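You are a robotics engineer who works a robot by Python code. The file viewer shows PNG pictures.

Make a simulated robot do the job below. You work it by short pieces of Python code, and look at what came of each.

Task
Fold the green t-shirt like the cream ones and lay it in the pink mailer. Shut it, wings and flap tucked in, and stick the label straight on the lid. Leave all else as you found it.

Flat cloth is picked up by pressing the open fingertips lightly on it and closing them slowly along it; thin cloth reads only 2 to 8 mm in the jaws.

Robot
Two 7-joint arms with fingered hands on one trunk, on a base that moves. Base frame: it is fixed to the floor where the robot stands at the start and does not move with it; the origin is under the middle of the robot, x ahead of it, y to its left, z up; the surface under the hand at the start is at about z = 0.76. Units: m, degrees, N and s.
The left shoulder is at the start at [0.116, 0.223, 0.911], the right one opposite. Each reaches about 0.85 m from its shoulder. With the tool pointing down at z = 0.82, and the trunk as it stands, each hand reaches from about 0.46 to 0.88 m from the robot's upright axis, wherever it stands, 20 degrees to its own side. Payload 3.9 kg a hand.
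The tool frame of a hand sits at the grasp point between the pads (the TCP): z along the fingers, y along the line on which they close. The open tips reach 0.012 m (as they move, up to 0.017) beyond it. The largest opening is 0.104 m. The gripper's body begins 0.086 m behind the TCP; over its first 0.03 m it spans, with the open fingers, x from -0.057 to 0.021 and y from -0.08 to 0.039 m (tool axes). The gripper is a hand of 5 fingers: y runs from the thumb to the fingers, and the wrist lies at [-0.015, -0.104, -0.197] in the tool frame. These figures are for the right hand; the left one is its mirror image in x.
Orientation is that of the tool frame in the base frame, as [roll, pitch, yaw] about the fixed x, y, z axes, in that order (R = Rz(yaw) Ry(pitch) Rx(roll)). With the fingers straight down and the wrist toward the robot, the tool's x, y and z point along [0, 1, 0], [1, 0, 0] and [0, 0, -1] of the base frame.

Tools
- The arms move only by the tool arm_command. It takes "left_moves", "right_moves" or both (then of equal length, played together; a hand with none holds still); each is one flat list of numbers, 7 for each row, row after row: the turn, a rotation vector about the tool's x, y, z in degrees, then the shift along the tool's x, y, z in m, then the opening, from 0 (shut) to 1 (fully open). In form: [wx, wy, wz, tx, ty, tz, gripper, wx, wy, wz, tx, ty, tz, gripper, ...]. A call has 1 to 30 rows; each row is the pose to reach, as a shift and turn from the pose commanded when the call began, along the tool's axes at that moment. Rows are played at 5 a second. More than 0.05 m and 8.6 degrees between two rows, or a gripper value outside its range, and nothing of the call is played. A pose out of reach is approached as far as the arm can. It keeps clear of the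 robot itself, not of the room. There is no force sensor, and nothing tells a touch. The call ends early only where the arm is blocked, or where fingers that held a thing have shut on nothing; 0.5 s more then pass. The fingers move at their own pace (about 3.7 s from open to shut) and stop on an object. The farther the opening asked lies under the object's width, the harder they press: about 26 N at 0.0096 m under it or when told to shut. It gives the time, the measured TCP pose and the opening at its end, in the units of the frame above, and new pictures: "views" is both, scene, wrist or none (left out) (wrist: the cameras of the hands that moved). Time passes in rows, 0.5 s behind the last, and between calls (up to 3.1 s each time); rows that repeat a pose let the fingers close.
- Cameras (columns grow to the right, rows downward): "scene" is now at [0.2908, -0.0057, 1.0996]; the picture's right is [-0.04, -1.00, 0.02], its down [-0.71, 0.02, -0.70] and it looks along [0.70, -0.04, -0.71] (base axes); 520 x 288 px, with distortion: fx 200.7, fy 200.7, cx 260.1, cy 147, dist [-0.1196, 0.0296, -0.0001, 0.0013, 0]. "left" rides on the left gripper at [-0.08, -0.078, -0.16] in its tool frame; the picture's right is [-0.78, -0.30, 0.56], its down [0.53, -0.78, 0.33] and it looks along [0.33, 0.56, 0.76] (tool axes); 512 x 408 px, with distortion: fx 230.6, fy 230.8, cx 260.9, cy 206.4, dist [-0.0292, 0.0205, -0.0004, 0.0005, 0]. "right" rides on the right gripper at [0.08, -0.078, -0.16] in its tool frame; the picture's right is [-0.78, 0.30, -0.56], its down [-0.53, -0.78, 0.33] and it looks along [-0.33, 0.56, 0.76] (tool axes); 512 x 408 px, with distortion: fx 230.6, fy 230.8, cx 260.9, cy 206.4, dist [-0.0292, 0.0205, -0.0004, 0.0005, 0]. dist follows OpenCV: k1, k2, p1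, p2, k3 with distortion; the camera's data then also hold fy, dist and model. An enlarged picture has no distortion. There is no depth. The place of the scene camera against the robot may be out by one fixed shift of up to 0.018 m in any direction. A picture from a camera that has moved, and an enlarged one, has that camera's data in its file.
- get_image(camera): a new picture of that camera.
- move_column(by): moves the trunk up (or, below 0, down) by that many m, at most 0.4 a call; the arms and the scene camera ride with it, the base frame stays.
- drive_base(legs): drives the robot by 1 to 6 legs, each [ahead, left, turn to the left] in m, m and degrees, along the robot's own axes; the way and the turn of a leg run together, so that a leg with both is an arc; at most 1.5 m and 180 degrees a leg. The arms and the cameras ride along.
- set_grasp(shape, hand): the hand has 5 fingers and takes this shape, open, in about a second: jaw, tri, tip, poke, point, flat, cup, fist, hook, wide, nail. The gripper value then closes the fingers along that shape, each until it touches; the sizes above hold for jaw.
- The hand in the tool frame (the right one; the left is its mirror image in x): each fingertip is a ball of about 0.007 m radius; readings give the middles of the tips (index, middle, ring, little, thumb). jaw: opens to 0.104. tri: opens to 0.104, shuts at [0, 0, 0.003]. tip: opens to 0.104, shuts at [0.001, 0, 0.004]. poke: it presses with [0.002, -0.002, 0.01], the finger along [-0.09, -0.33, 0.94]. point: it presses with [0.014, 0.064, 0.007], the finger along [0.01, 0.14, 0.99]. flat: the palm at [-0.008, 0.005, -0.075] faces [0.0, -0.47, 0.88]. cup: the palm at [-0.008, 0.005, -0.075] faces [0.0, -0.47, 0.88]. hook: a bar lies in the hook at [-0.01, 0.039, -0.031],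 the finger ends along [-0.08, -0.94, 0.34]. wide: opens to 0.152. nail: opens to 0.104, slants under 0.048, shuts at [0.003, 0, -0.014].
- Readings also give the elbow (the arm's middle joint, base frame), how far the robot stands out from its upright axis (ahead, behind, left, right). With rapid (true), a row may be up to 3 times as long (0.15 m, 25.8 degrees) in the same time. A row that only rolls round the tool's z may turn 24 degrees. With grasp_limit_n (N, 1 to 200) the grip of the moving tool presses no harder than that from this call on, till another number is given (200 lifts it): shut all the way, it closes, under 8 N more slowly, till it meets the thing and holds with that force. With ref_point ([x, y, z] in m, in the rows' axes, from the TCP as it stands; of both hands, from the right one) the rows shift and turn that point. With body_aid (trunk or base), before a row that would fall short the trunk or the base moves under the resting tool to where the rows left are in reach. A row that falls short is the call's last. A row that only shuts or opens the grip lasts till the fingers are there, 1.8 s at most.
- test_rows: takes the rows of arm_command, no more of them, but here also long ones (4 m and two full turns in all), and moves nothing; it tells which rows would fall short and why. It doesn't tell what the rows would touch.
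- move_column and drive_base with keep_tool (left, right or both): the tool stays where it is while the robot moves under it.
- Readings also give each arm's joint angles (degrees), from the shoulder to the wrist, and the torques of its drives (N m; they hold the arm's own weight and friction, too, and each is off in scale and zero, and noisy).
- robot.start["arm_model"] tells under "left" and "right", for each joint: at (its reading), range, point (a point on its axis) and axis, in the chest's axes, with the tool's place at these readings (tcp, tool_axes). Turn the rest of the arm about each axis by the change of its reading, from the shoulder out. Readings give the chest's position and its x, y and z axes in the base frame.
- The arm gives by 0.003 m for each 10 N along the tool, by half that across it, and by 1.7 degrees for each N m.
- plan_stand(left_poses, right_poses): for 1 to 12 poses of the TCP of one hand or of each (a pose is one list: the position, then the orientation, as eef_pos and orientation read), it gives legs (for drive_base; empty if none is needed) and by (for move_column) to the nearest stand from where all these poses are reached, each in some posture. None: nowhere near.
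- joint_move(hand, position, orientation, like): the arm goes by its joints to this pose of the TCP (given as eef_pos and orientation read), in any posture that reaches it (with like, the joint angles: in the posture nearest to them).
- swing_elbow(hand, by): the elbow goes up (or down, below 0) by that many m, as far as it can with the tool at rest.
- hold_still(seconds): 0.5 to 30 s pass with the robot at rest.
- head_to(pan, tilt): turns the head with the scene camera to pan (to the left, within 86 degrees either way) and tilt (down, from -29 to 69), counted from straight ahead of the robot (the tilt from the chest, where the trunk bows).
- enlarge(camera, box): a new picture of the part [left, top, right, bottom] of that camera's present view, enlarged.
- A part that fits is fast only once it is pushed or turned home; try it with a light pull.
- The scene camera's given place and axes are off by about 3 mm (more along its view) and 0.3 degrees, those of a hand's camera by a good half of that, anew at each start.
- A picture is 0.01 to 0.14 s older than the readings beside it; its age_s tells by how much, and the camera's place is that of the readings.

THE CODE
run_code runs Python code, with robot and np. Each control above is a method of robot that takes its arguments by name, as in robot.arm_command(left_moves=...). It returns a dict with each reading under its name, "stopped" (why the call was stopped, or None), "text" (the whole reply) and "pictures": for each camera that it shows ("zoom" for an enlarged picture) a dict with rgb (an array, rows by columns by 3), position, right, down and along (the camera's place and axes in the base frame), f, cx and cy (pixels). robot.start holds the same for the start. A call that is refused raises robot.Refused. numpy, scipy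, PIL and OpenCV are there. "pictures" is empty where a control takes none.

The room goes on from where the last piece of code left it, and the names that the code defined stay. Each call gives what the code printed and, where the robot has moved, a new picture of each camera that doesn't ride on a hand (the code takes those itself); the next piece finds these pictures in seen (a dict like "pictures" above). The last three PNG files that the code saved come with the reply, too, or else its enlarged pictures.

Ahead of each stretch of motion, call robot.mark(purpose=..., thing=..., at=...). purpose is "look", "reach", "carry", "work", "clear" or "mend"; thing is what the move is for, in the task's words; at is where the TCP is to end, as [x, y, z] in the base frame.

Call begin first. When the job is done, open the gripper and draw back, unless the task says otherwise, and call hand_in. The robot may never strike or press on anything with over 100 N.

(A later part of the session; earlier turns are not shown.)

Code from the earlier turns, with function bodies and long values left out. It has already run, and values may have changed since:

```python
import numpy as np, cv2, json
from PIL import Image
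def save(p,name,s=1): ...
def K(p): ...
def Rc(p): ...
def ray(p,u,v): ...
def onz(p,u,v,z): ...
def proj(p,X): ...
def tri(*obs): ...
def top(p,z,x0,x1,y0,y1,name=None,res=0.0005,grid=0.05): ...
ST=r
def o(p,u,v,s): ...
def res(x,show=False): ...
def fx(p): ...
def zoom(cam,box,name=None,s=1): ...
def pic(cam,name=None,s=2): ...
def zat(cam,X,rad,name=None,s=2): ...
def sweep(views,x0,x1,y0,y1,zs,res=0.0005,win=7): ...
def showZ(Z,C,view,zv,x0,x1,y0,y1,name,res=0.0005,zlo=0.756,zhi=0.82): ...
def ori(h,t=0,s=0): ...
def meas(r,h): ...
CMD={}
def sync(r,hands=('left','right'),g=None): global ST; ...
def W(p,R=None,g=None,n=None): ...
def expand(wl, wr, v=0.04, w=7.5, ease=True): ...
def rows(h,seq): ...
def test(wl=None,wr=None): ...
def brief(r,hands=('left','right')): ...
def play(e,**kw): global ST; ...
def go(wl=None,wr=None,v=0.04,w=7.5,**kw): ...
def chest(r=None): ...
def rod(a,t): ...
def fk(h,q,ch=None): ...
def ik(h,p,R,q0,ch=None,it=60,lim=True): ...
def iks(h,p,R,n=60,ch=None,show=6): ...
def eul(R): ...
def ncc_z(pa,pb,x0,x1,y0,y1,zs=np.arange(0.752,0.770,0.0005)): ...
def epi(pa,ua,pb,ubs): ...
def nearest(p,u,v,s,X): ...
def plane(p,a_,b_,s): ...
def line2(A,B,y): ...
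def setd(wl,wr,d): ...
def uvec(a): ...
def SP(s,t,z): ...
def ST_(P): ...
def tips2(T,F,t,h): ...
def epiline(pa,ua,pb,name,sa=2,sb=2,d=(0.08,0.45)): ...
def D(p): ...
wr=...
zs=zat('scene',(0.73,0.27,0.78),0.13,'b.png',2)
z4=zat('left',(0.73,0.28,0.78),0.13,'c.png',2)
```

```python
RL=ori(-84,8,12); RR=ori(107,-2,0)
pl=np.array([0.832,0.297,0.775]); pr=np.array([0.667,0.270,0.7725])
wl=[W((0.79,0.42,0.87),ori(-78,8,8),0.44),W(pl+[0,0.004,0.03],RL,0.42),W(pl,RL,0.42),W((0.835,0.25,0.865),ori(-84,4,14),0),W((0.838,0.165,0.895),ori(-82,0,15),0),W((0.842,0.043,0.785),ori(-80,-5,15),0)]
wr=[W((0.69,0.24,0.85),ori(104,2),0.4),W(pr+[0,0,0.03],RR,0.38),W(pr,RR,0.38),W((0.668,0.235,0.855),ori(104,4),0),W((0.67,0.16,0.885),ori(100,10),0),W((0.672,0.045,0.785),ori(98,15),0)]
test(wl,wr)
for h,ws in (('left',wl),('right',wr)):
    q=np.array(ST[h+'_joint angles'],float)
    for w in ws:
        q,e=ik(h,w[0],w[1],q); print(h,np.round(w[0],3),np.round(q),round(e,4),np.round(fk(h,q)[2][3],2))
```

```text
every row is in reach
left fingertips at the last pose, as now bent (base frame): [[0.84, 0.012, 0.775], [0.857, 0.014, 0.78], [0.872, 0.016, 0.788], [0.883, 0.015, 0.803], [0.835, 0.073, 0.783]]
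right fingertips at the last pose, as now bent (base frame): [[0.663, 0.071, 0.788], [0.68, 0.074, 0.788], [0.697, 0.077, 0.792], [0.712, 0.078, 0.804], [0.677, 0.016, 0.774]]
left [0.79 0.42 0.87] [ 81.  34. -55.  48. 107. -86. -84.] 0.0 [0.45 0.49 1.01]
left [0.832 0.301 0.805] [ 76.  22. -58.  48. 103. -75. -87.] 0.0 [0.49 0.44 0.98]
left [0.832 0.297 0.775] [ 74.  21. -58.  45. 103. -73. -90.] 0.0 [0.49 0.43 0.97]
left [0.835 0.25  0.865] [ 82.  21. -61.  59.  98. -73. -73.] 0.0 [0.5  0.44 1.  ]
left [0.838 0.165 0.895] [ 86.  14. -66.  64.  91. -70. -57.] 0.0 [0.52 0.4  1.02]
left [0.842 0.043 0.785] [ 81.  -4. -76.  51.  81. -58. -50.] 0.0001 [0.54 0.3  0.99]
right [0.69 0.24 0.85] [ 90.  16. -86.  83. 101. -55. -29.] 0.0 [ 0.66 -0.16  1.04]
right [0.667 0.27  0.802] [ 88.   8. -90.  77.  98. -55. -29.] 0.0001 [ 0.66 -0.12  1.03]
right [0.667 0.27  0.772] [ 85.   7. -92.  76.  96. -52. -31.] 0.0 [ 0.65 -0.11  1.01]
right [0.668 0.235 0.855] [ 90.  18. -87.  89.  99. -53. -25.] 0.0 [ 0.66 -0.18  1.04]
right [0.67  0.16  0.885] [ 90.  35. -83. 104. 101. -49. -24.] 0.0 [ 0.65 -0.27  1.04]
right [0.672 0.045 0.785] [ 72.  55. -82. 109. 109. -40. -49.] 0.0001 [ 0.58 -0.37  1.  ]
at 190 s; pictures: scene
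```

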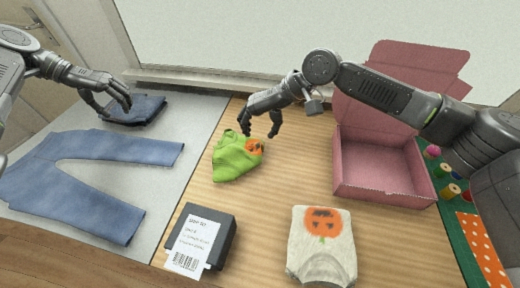

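```python
robot.mark(purpose='mend',thing='green t-shirt: open the half fold',at=list(pr))
r=go(wl[:2],wr[:2])
def tipsat(h,p,R,g):
    w=g*0.104/2+0.007; sx=1 if h=='right' else -1
    return [np.array(p)+R@np.array(v) for v in ([0.006*sx,w,0.004],[-0.011*sx,w,0.004],[-0.028*sx,w,0],[0,-w,0.002])]
def mark_pts(p,pts,name,s=2):
    im=np.array(Image.fromarray(p['rgb']).resize((int(p['rgb'].shape[1]*s),int(p['rgb'].shape[0]*s)),Image.BICUBIC))
    for X in pts:
        uv=(proj(p,X)[0]+.5)*s-.5; cv2.circle(im,(int(uv[0]),int(uv[1])),6,(255,0,0),2)
    Image.fromarray(im).save(name)
tp=tipsat('left',pl,RL,0.42)+tipsat('right',pr,RR,0.38)
zr=zat('right',pr+[0.01,0,0],0.07); zl=zat('left',pl,0.06); zs=zat('scene',(0.74,0.27,0.79),0.12)
mark_pts(zr,tp,'a.png');mark_pts(zl,tp,'b.png');mark_pts(zs,tp,'c.png')
```

```text
left pos [0.8305 0.2999 0.8039] err mm [-1.5 -1.1 -1.1] ang err 0.3 w 0.0432 q [75.9, 23.3, -58.5, 49.8, 103.3, -74.0, -86.0] elbow [0.485, 0.442, 0.977] tq [17.75, 1.4, 6.08, 3.39, 0.75, 0.24, 0.04]
right pos [0.6674 0.2682 0.8027] err mm [ 0.4 -1.8  0.2] ang err 0.3 w 0.0405 q [88.0, 8.4, -90.3, 78.4, 96.9, -54.4, -28.5] elbow [0.657, -0.121, 1.027] tq [17.79, 0.17, 7.31, 0.68, 0.24, 0.74, 0.08]
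t 192.7 stopped None chest [0.2481, 0.0374, 1.0848]
at 193 s; pictures: scene, a.png, b.png, c.png
```

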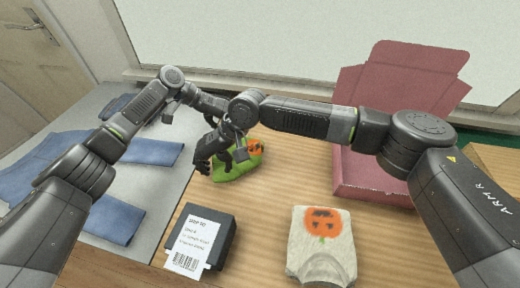

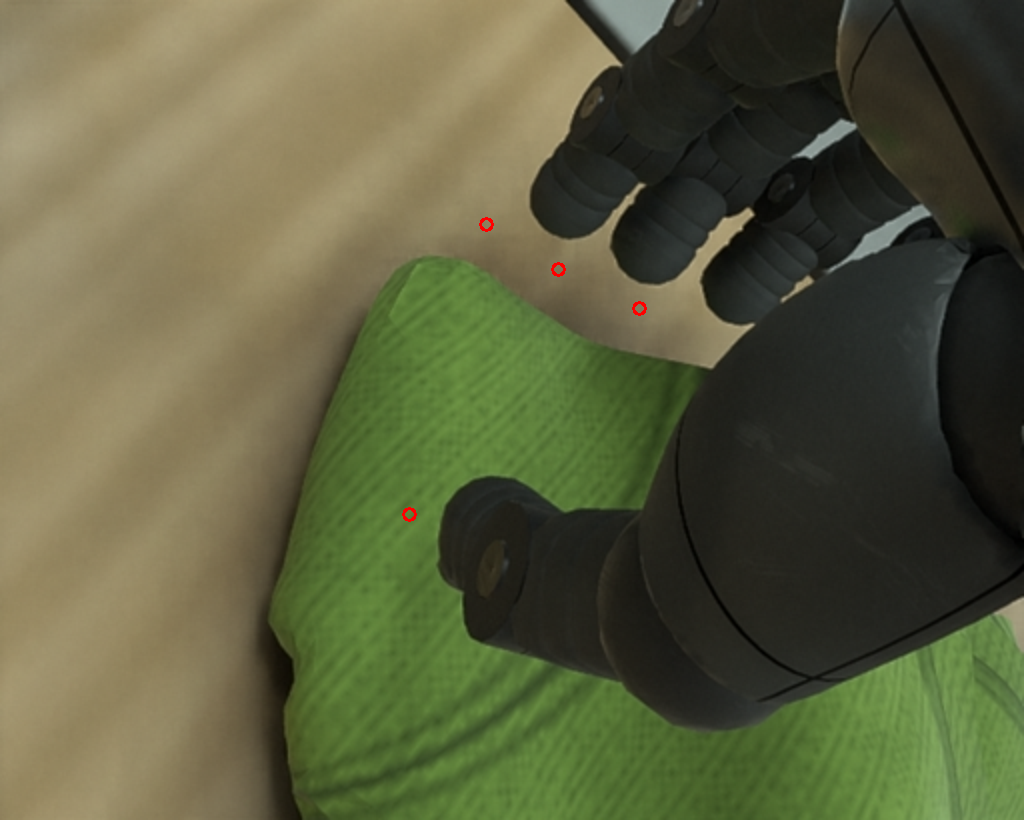

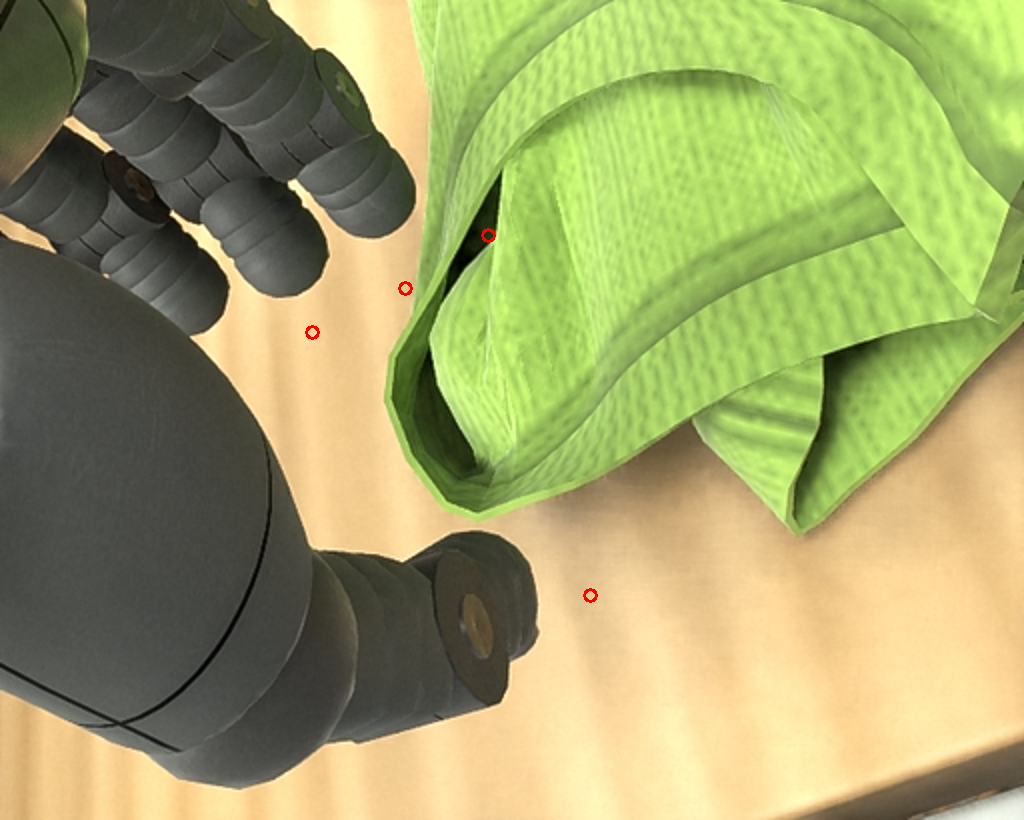

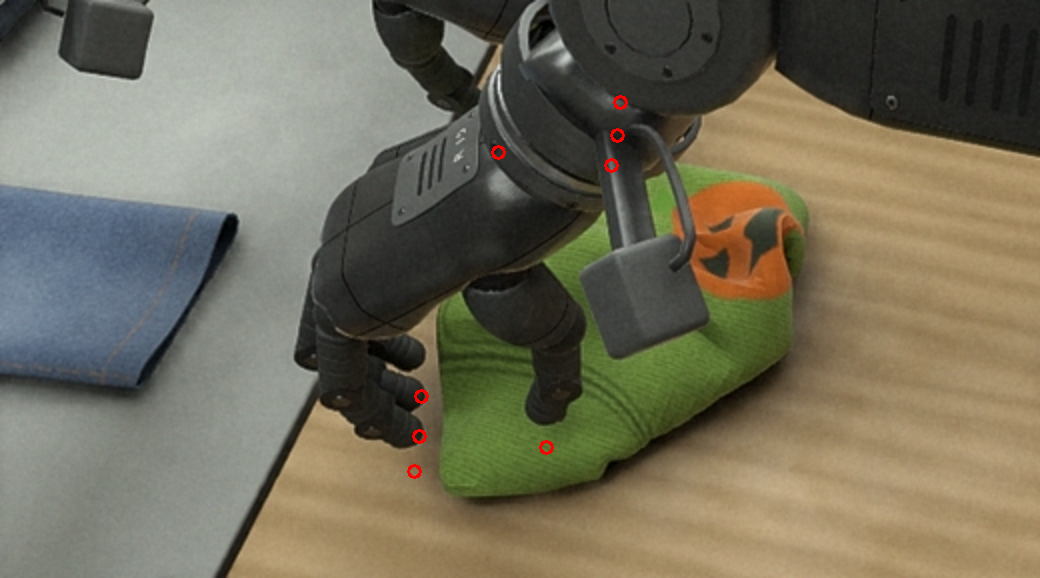

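```python
pl=np.array([0.830,0.296,0.776]); pr=np.array([0.668,0.268,0.7725])
r=go([W(pl,RL,0.42,3),W(pl+[0,0,-0.001],RL,0,10),W(None,None,0,2),W(pl+[0.002,-0.004,0.028],RL,0,2),W(pl+[0.003,-0.018,0.058],ori(-84,6,13),0,2)],
     [W(pr,RR,0.38,3),W(pr,RR,0,10),W(None,None,0,2),W(pr+[0,-0.003,0.025],RR,0,2),W(pr+[0,-0.014,0.053],ori(106,1),0,2)])
zr=zat('right',CMD['right'][0]+[0.02,0,-0.02],0.09,'a.png'); zl=zat('left',(0.77,0.29,0.80),0.10,'b.png'); zs=zat('scene',(0.74,0.27,0.79),0.12,'c.png')
```

```text
left pos [0.8312 0.2772 0.833 ] err mm [-1.8 -0.8 -1. ] ang err 0.1 w 0.0057 q [78.5, 23.5, -60.7, 55.9, 101.6, -72.8, -79.0] elbow [0.488, 0.444, 0.99] tq [17.1, 0.61, 6.36, 3.33, 0.63, 0.44, 0.1]
right pos [0.6687 0.2527 0.8253] err mm [ 0.7 -1.3 -0.2] ang err 0.5 w 0.0012 q [88.8, 12.8, -88.4, 83.4, 97.8, -54.0, -27.5] elbow [0.661, -0.146, 1.033] tq [17.32, -0.25, 7.65, 0.75, 0.24, 0.82, 0.11]
t 198.8 stopped None chest [0.2481, 0.0371, 1.0852]
at 199 s; pictures: scene, a.png, b.png, c.png
```

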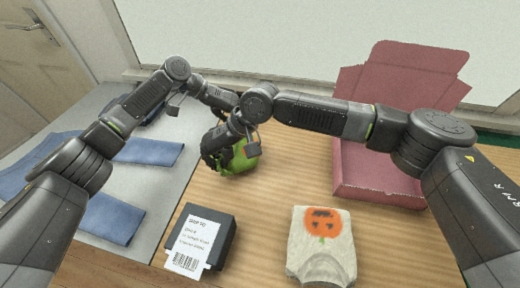

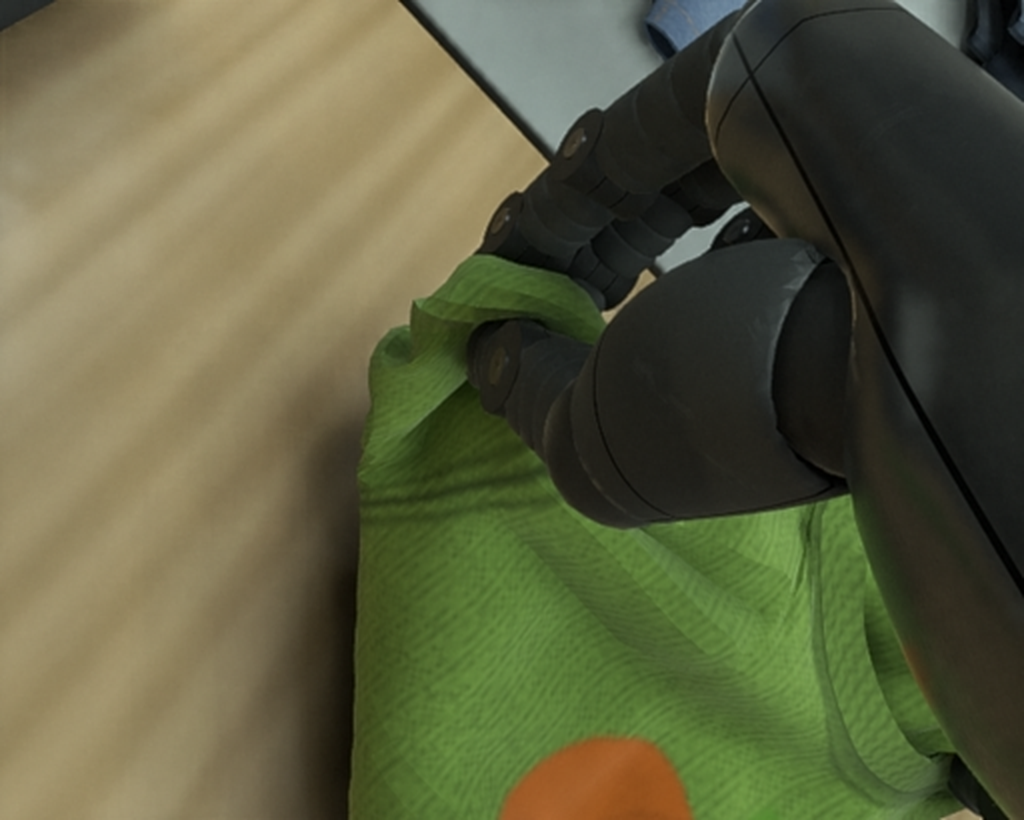

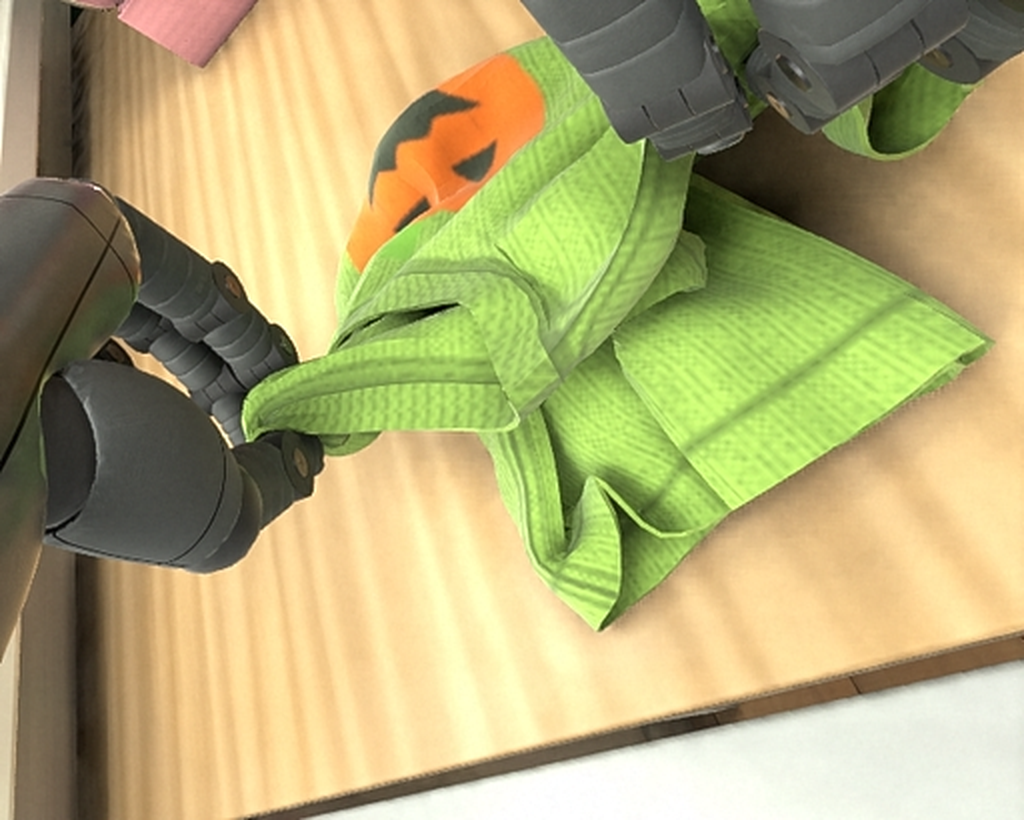

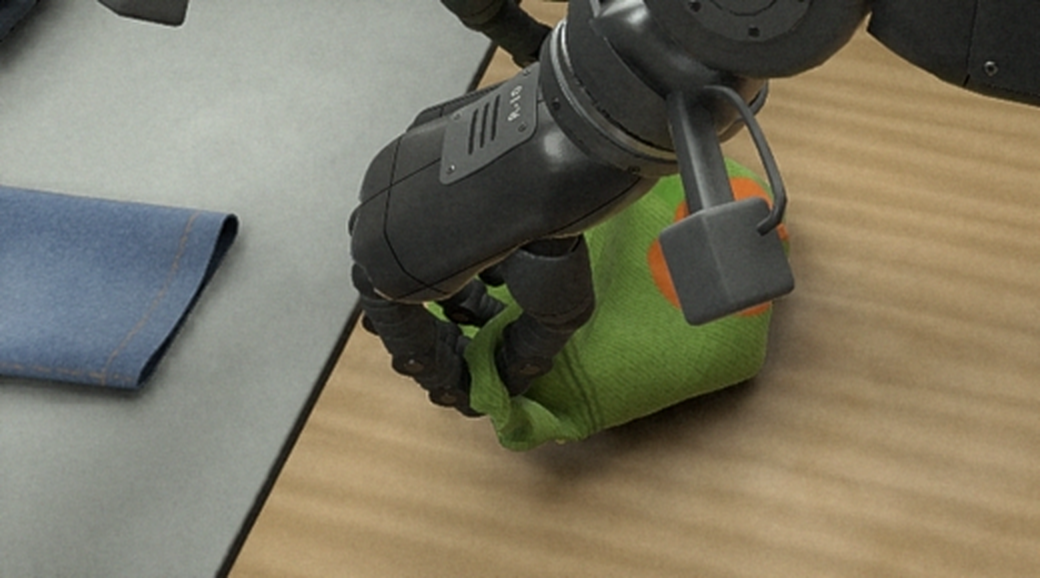

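```python
wl=[W((0.835,0.25,0.865),ori(-84,4,14),0,1),W((0.837,0.21,0.888),ori(-83,2,15),0,2),W((0.839,0.165,0.897),ori(-82,0,15),0,2),W((0.841,0.12,0.885),ori(-81,-2,15),0,2),W((0.842,0.082,0.858),ori(-80,-3,15),0,2)]
wr=[W((0.668,0.232,0.852),ori(105,4),0,1),W((0.669,0.198,0.872),ori(103,7),0,2),W((0.670,0.16,0.88),ori(101,10),0,2),W((0.671,0.12,0.87),ori(100,12),0,2),W((0.672,0.085,0.845),ori(99,14),0,2)]
r=go(wl,wr)
zr=pic('right','a.png'); zl=pic('left','b.png'); zs=zat('scene',(0.75,0.19,0.79),0.15,'c.png')
```

```text
left pos [0.8401 0.0808 0.8565] err mm [-1.9 -1.2 -1.5] ang err 0.5 w 0.0057 q [85.4, 4.3, -71.9, 61.2, 84.0, -64.3, -48.2] elbow [0.542, 0.344, 1.018] tq [17.4, -0.76, 7.08, 3.0, 0.28, 0.66, 0.03]
right pos [0.6726 0.0835 0.8442] err mm [ 0.6 -1.5 -0.8] ang err 0.3 w 0.0 q [80.3, 49.0, -80.9, 110.2, 105.6, -45.4, -36.5] elbow [0.608, -0.346, 1.016] tq [14.64, 1.56, 7.19, 0.83, 0.31, 0.92, 0.17]
t 202.0 stopped None chest [0.2481, 0.035, 1.0849]
at 202 s; pictures: scene, a.png, b.png, c.png
```

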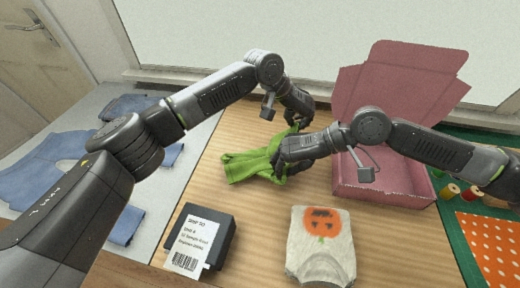

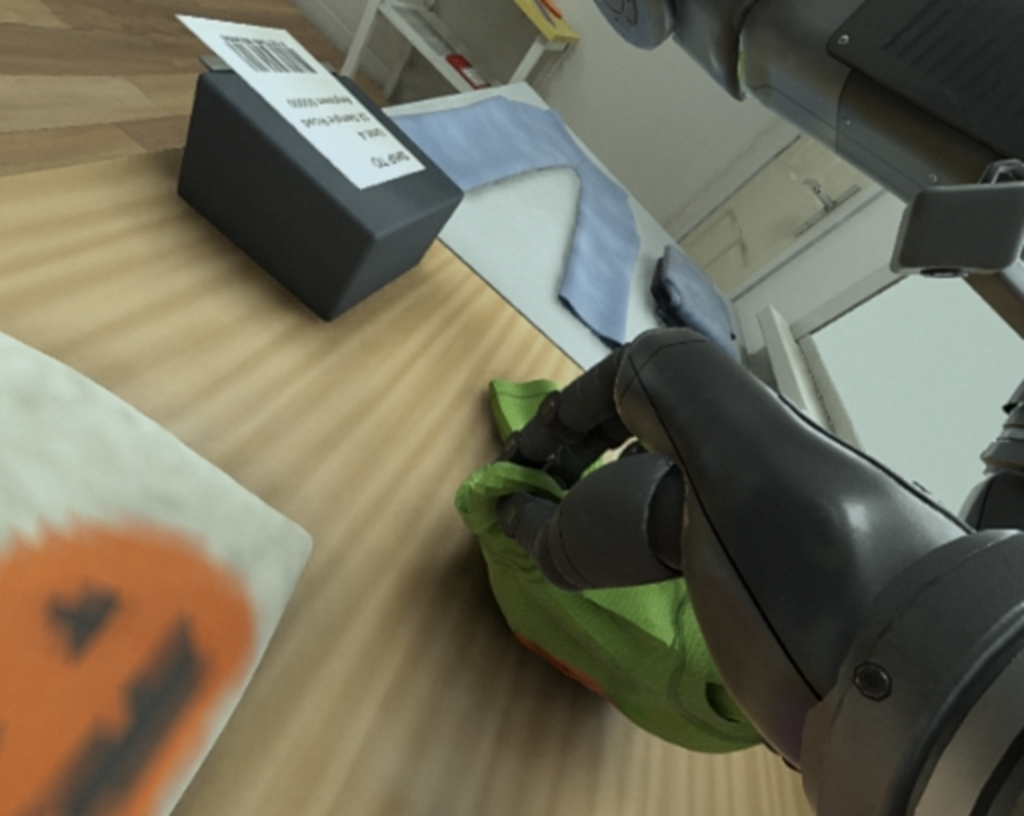

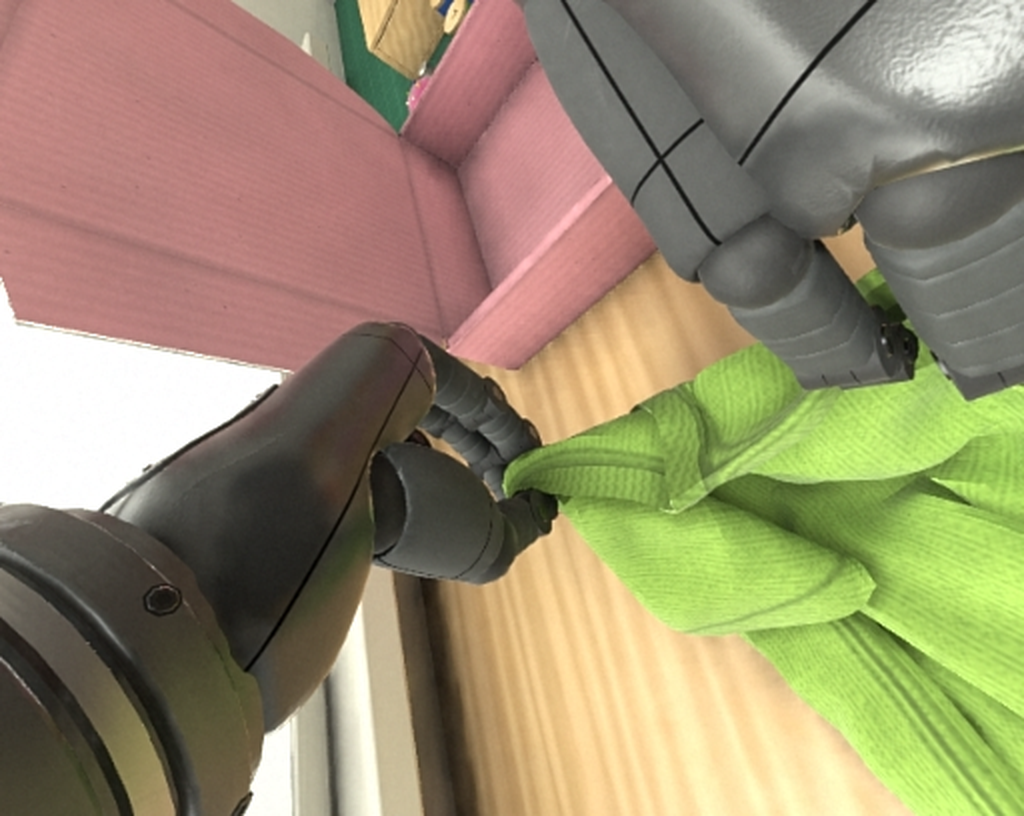

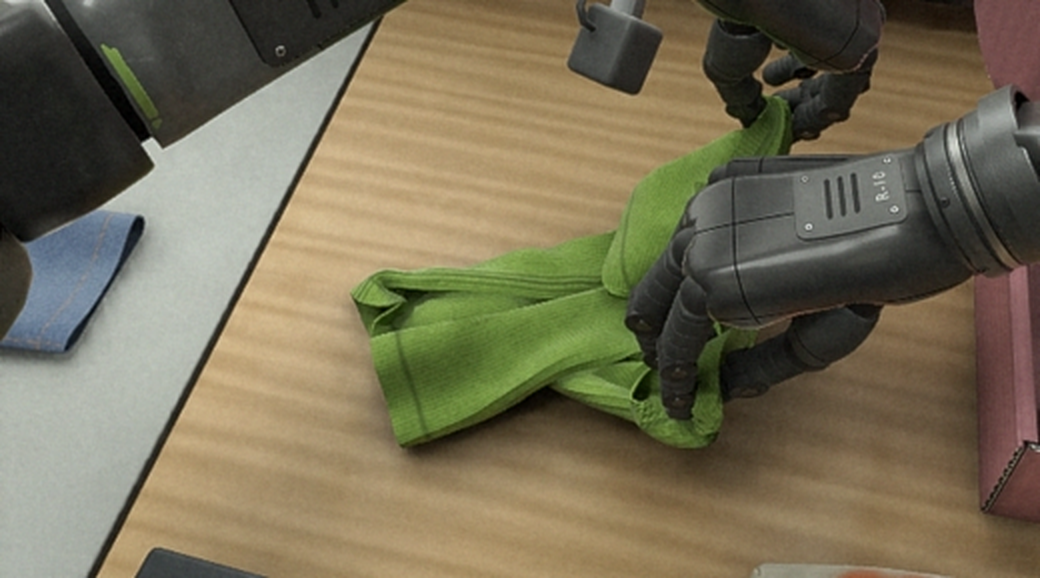

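```python
wl=[W((0.835,0.11,0.93),ori(-80,0,15),0,2),W((0.82,0.19,1.02),ori(-80,3,15),0,3),W((0.795,0.30,1.09),ori(-79,6,15),0,3),W((0.775,0.385,1.11),ori(-78,8,15),0,3),W((0.772,0.40,1.11),ori(-78,8,15),0,1)]
wr=[W((0.665,0.105,0.905),ori(99,14),0,2),W((0.65,0.17,0.99),ori(100,14),0,3),W((0.625,0.272,1.06),ori(100,14),0,3),W((0.604,0.355,1.08),ori(101,14),0,3),W((0.601,0.37,1.08),ori(101,14),0,1)]
test(wl,wr)
for h,ws in (('left',wl),('right',wr)):
    q=np.array(ST[h+'_joint angles'],float)
    for w in ws:
        q,e=ik(h,w[0],w[1],q); print(h,np.round(w[0],3),np.round(q),round(e,4),np.round(fk(h,q)[2][3],2))
```

```text
every row is in reach
left fingertips at the last pose, as now bent (base frame): [[0.768, 0.386, 1.105], [0.783, 0.392, 1.11], [0.797, 0.4, 1.117], [0.807, 0.403, 1.132], [0.768, 0.402, 1.107]]
right fingertips at the last pose, as now bent (base frame): [[0.592, 0.377, 1.077], [0.611, 0.379, 1.078], [0.628, 0.375, 1.08], [0.642, 0.376, 1.092], [0.602, 0.367, 1.078]]
left [0.835 0.11  0.93 ] [ 90.   9. -67.  64.  89. -70. -48.] 0.0001 [0.54 0.37 1.05]
left [0.82 0.19 1.02] [ 96.  18. -61.  66.  97. -79. -51.] 0.0 [0.52 0.42 1.08]
left [0.795 0.3   1.09 ] [101.  28. -55.  62. 104. -89. -58.] 0.0 [0.48 0.47 1.11]
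left [0.775 0.385 1.11 ] [103.  34. -52.  55. 107. -96. -66.] 0.0 [0.46 0.49 1.12]
left [0.772 0.4   1.11 ] [103.  34. -52.  53. 107. -97. -68.] 0.0 [0.46 0.49 1.12]
right [0.665 0.105 0.905] [ 87.  46. -79. 111. 106. -49. -28.] 0.0001 [ 0.62 -0.33  1.04]
right [0.65 0.17 0.99] [ 98.  34. -77. 106. 107. -54. -17.] 0.0 [ 0.65 -0.27  1.09]
right [0.625 0.272 1.06 ] [107.  15. -76.  92. 107. -56.  -8.] 0.0 [ 0.66 -0.16  1.14]
right [0.604 0.355 1.08 ] [110.   0. -76.  76. 107. -56.  -9.] 0.0 [ 0.64 -0.08  1.16]
right [0.601 0.37  1.08 ] [110.  -3. -76.  73. 107. -56. -10.] 0.0 [ 0.64 -0.06  1.16]
at 202 s; pictures: scene
```

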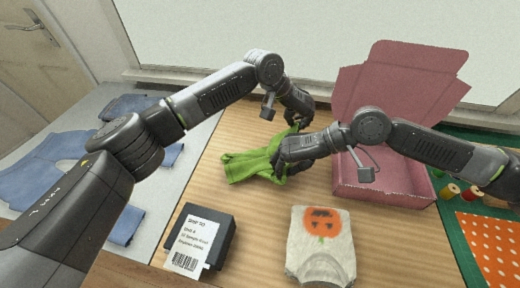

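```python
wr=setd(wl,wr,0.175)
robot.mark(purpose='mend',thing='green t-shirt: hang out the pleats and lay it flat',at=list(wr[-1][0]))
r=go(wl,wr)
zr=pic('right','a.png'); zl=pic('left','b.png'); zs=zat('scene',(0.69,0.38,0.93),0.2,'c.png')
```

```text
left pos [0.7697 0.3988 1.1086] err mm [-2.3 -1.2 -1.4] ang err 0.4 w 0.0055 q [102.6, 35.2, -51.4, 55.4, 107.2, -96.6, -66.6] elbow [0.454, 0.498, 1.118] tq [16.6, -1.28, 5.75, 2.46, 0.5, 0.61, 0.06]
right pos [0.6012 0.3683 1.0805] err mm [-0.9 -1.9  0.3] ang err 0.2 w 0.0 q [111.9, -1.2, -78.0, 74.8, 109.3, -54.0, -9.9] elbow [0.637, -0.07, 1.167] tq [17.21, 1.78, 7.15, -1.73, 0.12, 0.99, 0.13]
t 206.4 stopped None chest [0.2473, 0.038, 1.0855]
at 207 s; pictures: scene, a.png, b.png, c.png
```

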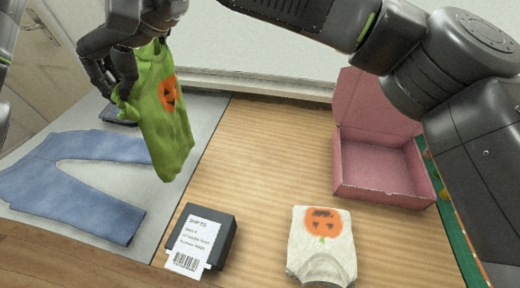

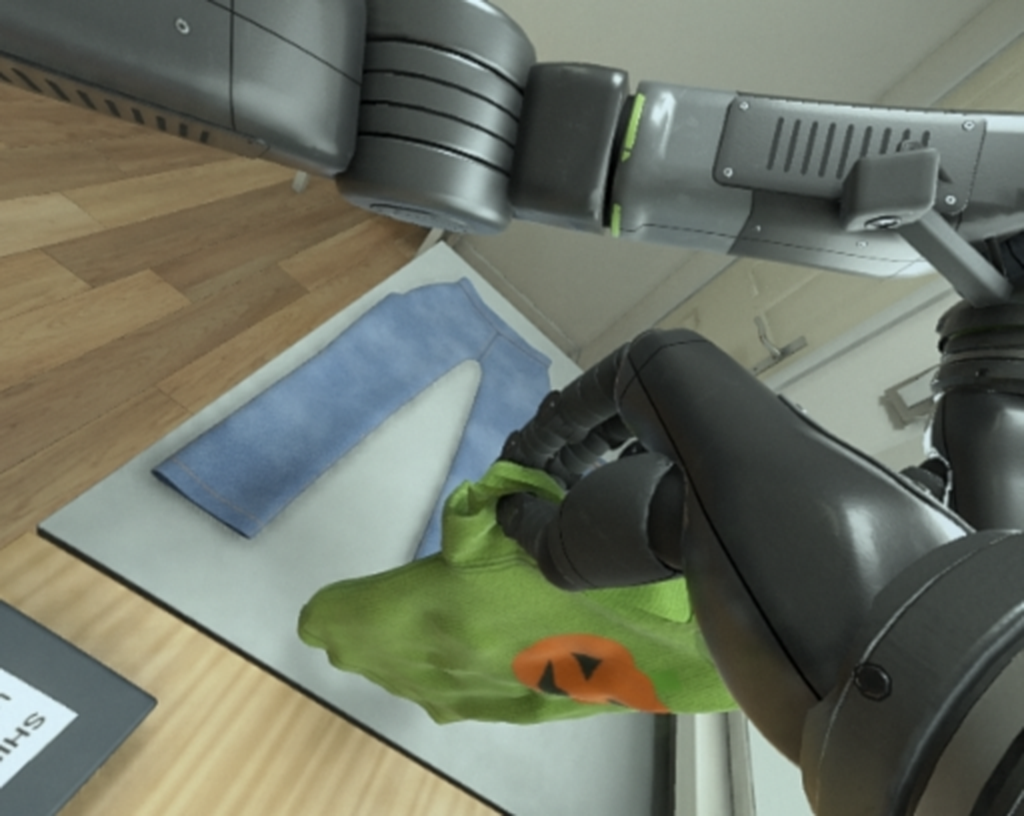

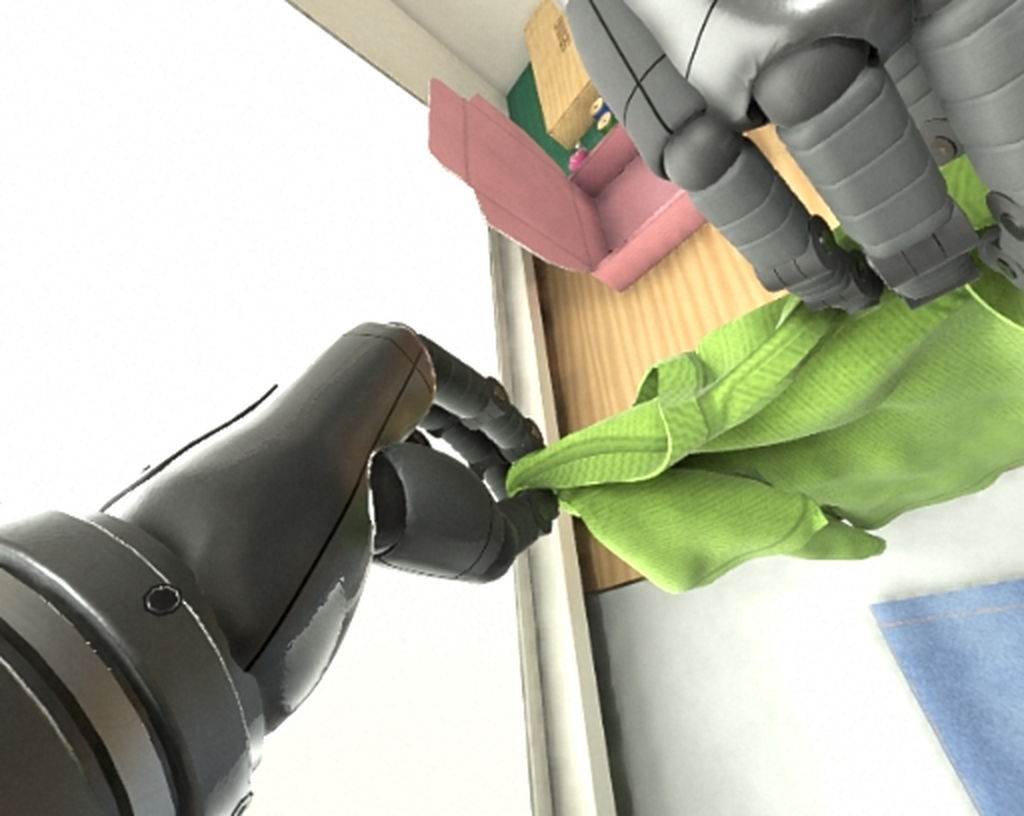

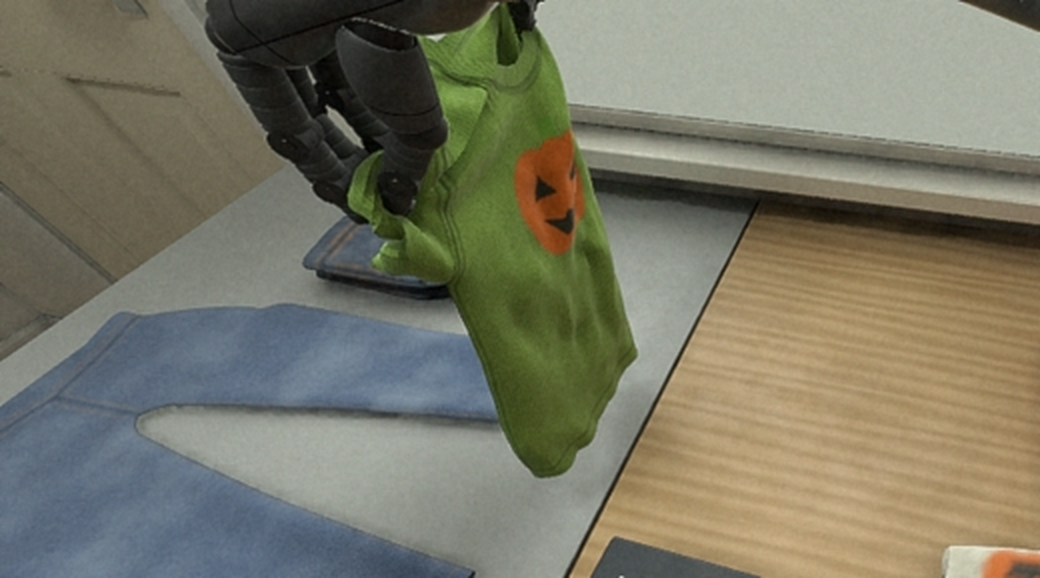

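```python
print(tri(o(zs,540,477,2),o(zr,299,630,2)),tri(o(zs,636,356,2),o(zr,440,723,2)))
zl2=zoom('left',[270,170,512,330],'a.png',2)
print(onz(*o(zl,885,547,2),0.79),onz(*o(zl,870,528,2),0.79))
```

```text
(array([0.5853, 0.3668, 0.8355]), [0.0062, 0.0062]) (array([0.7357, 0.3726, 0.8088]), [0.0008, 0.0008])
[0.7275 0.393  0.79  ] [0.7312 0.3772 0.79  ]
at 210 s; pictures: a.png
```

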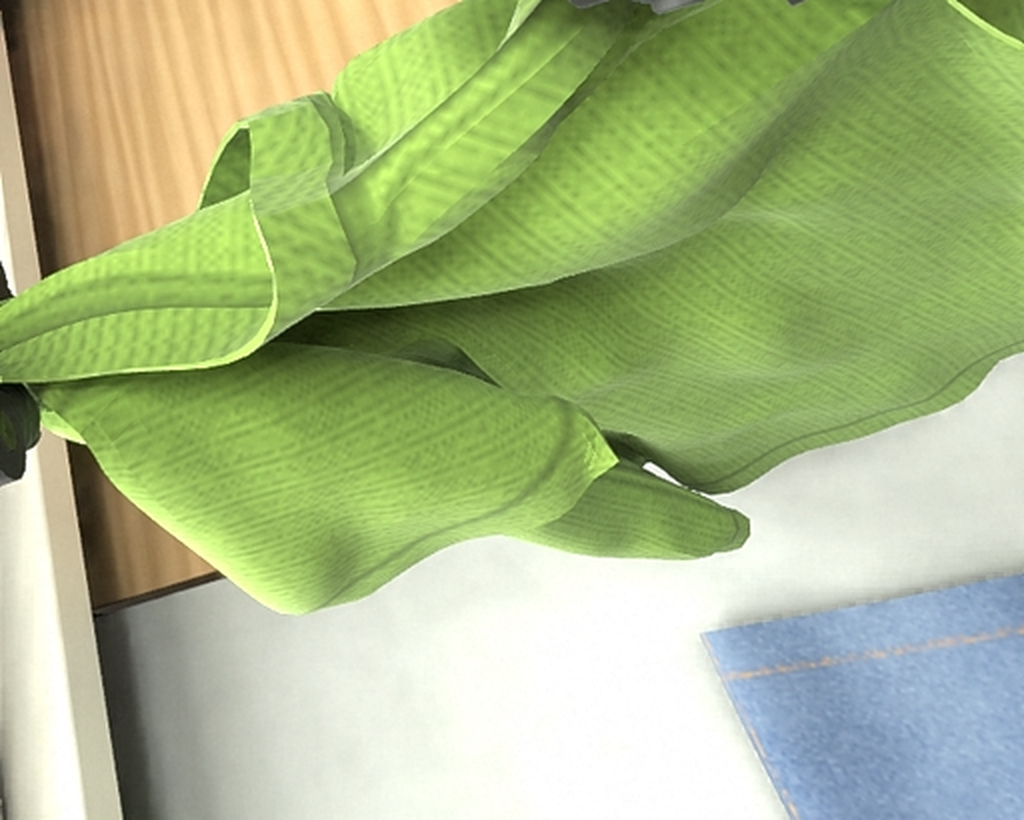

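```python
wl=[W((0.785,0.412,1.085),ori(-78,8,15),0,2),W((0.795,0.39,1.05),ori(-79,6,15),0,2),W((0.803,0.32,1.0),ori(-80,3,15),0,3),W((0.81,0.235,0.935),ori(-80,0,14),0,3),W((0.814,0.16,0.865),ori(-80,-4,12),0,3)]
wr=[W((0.618,0.385,1.04),ori(101,14),0,2),W((0.627,0.365,1.008),ori(101,14),0,2),W((0.634,0.30,0.963),ori(100,15),0,3),W((0.639,0.222,0.905),ori(100,16),0,3),W((0.641,0.155,0.845),ori(100,18),0,3)]
wr=setd(wl,wr,0.176)
r=go(wl,wr)
zl=pic('left','b.png'); zs=zat('scene',(0.71,0.26,0.79),0.16,'c.png')
```

```text
left pos [0.8122 0.1589 0.8634] err mm [-1.8 -1.1 -1.6] ang err 0.2 w 0.0055 q [84.0, 15.8, -68.8, 70.5, 87.4, -70.3, -49.3] elbow [0.518, 0.406, 1.013] tq [16.49, -0.16, 7.37, 2.61, 0.3, 0.64, 0.07]
right pos [0.6401 0.1539 0.8445] err mm [ 0.9 -1.  -0.3] ang err 0.2 w 0.0 q [85.4, 40.2, -89.9, 110.8, 101.3, -34.1, -28.0] elbow [0.634, -0.3, 1.025] tq [14.85, 0.71, 7.0, 0.92, 0.22, 0.96, 0.15]
t 213.6 stopped None chest [0.248, 0.0359, 1.0849]
at 214 s; pictures: scene, b.png, c.png
```

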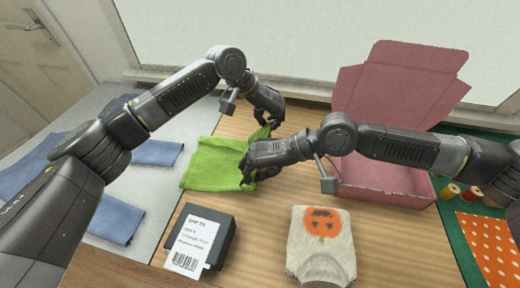

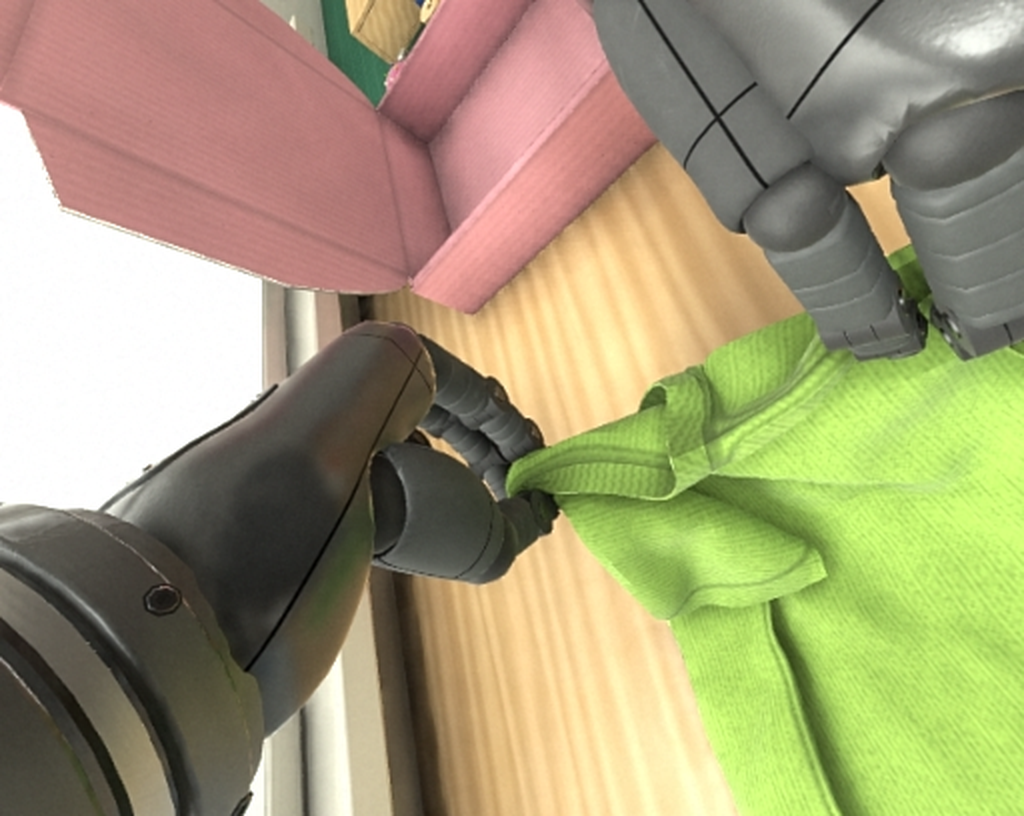

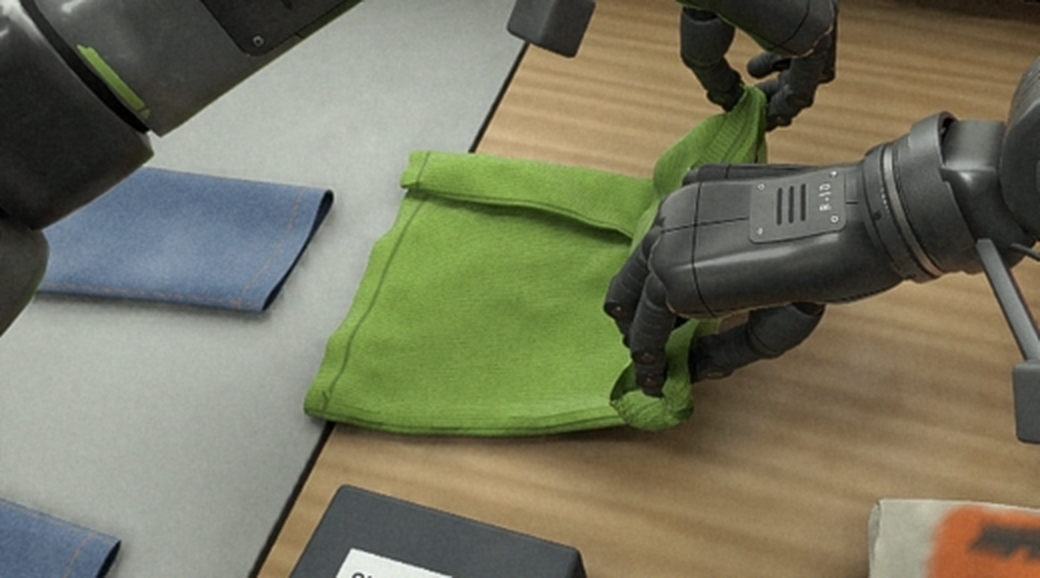

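```python
wl=[W((0.817,0.115,0.82),ori(-80,-6,10),0,2),W((0.819,0.095,0.795),ori(-80,-8,8),0,1),W((0.82,0.087,0.783),ori(-80,-8,8),0,1)]
wr=[W((0.642,0.118,0.812),ori(100,18),0,2),W((0.643,0.10,0.792),ori(100,18),0,1),W((0.644,0.094,0.781),ori(100,18),0,1)]
wr=setd(wl,wr,0.177)
r=go(wl,wr)
zr=zat('right',CMD['right'][0]+[0.03,0.01,-0.01],0.09,'a.png');zl=zat('left',(0.78,0.12,0.77),0.09,'b.png'); zs=zat('scene',(0.71,0.22,0.79),0.18,'c.png')
```

```text
left pos [0.8179 0.0856 0.782 ] err mm [-2.1 -1.4 -1. ] ang err 0.2 w 0.0055 q [80.7, 1.9, -75.2, 56.1, 83.5, -65.9, -48.5] elbow [0.539, 0.329, 0.991] tq [16.86, -1.3, 6.42, 3.04, 0.28, 0.56, 0.09]
right pos [0.6444 0.0935 0.7803] err mm [ 1.2 -0.5 -0.7] ang err 0.2 w 0.0 q [75.5, 48.9, -89.5, 110.6, 106.8, -32.6, -45.2] elbow [0.601, -0.347, 0.995] tq [13.85, 1.56, 6.47, 2.03, 0.28, 0.84, 0.18]
t 216.0 stopped None chest [0.2479, 0.0348, 1.085]
at 216 s; pictures: scene, a.png, b.png, c.png
```

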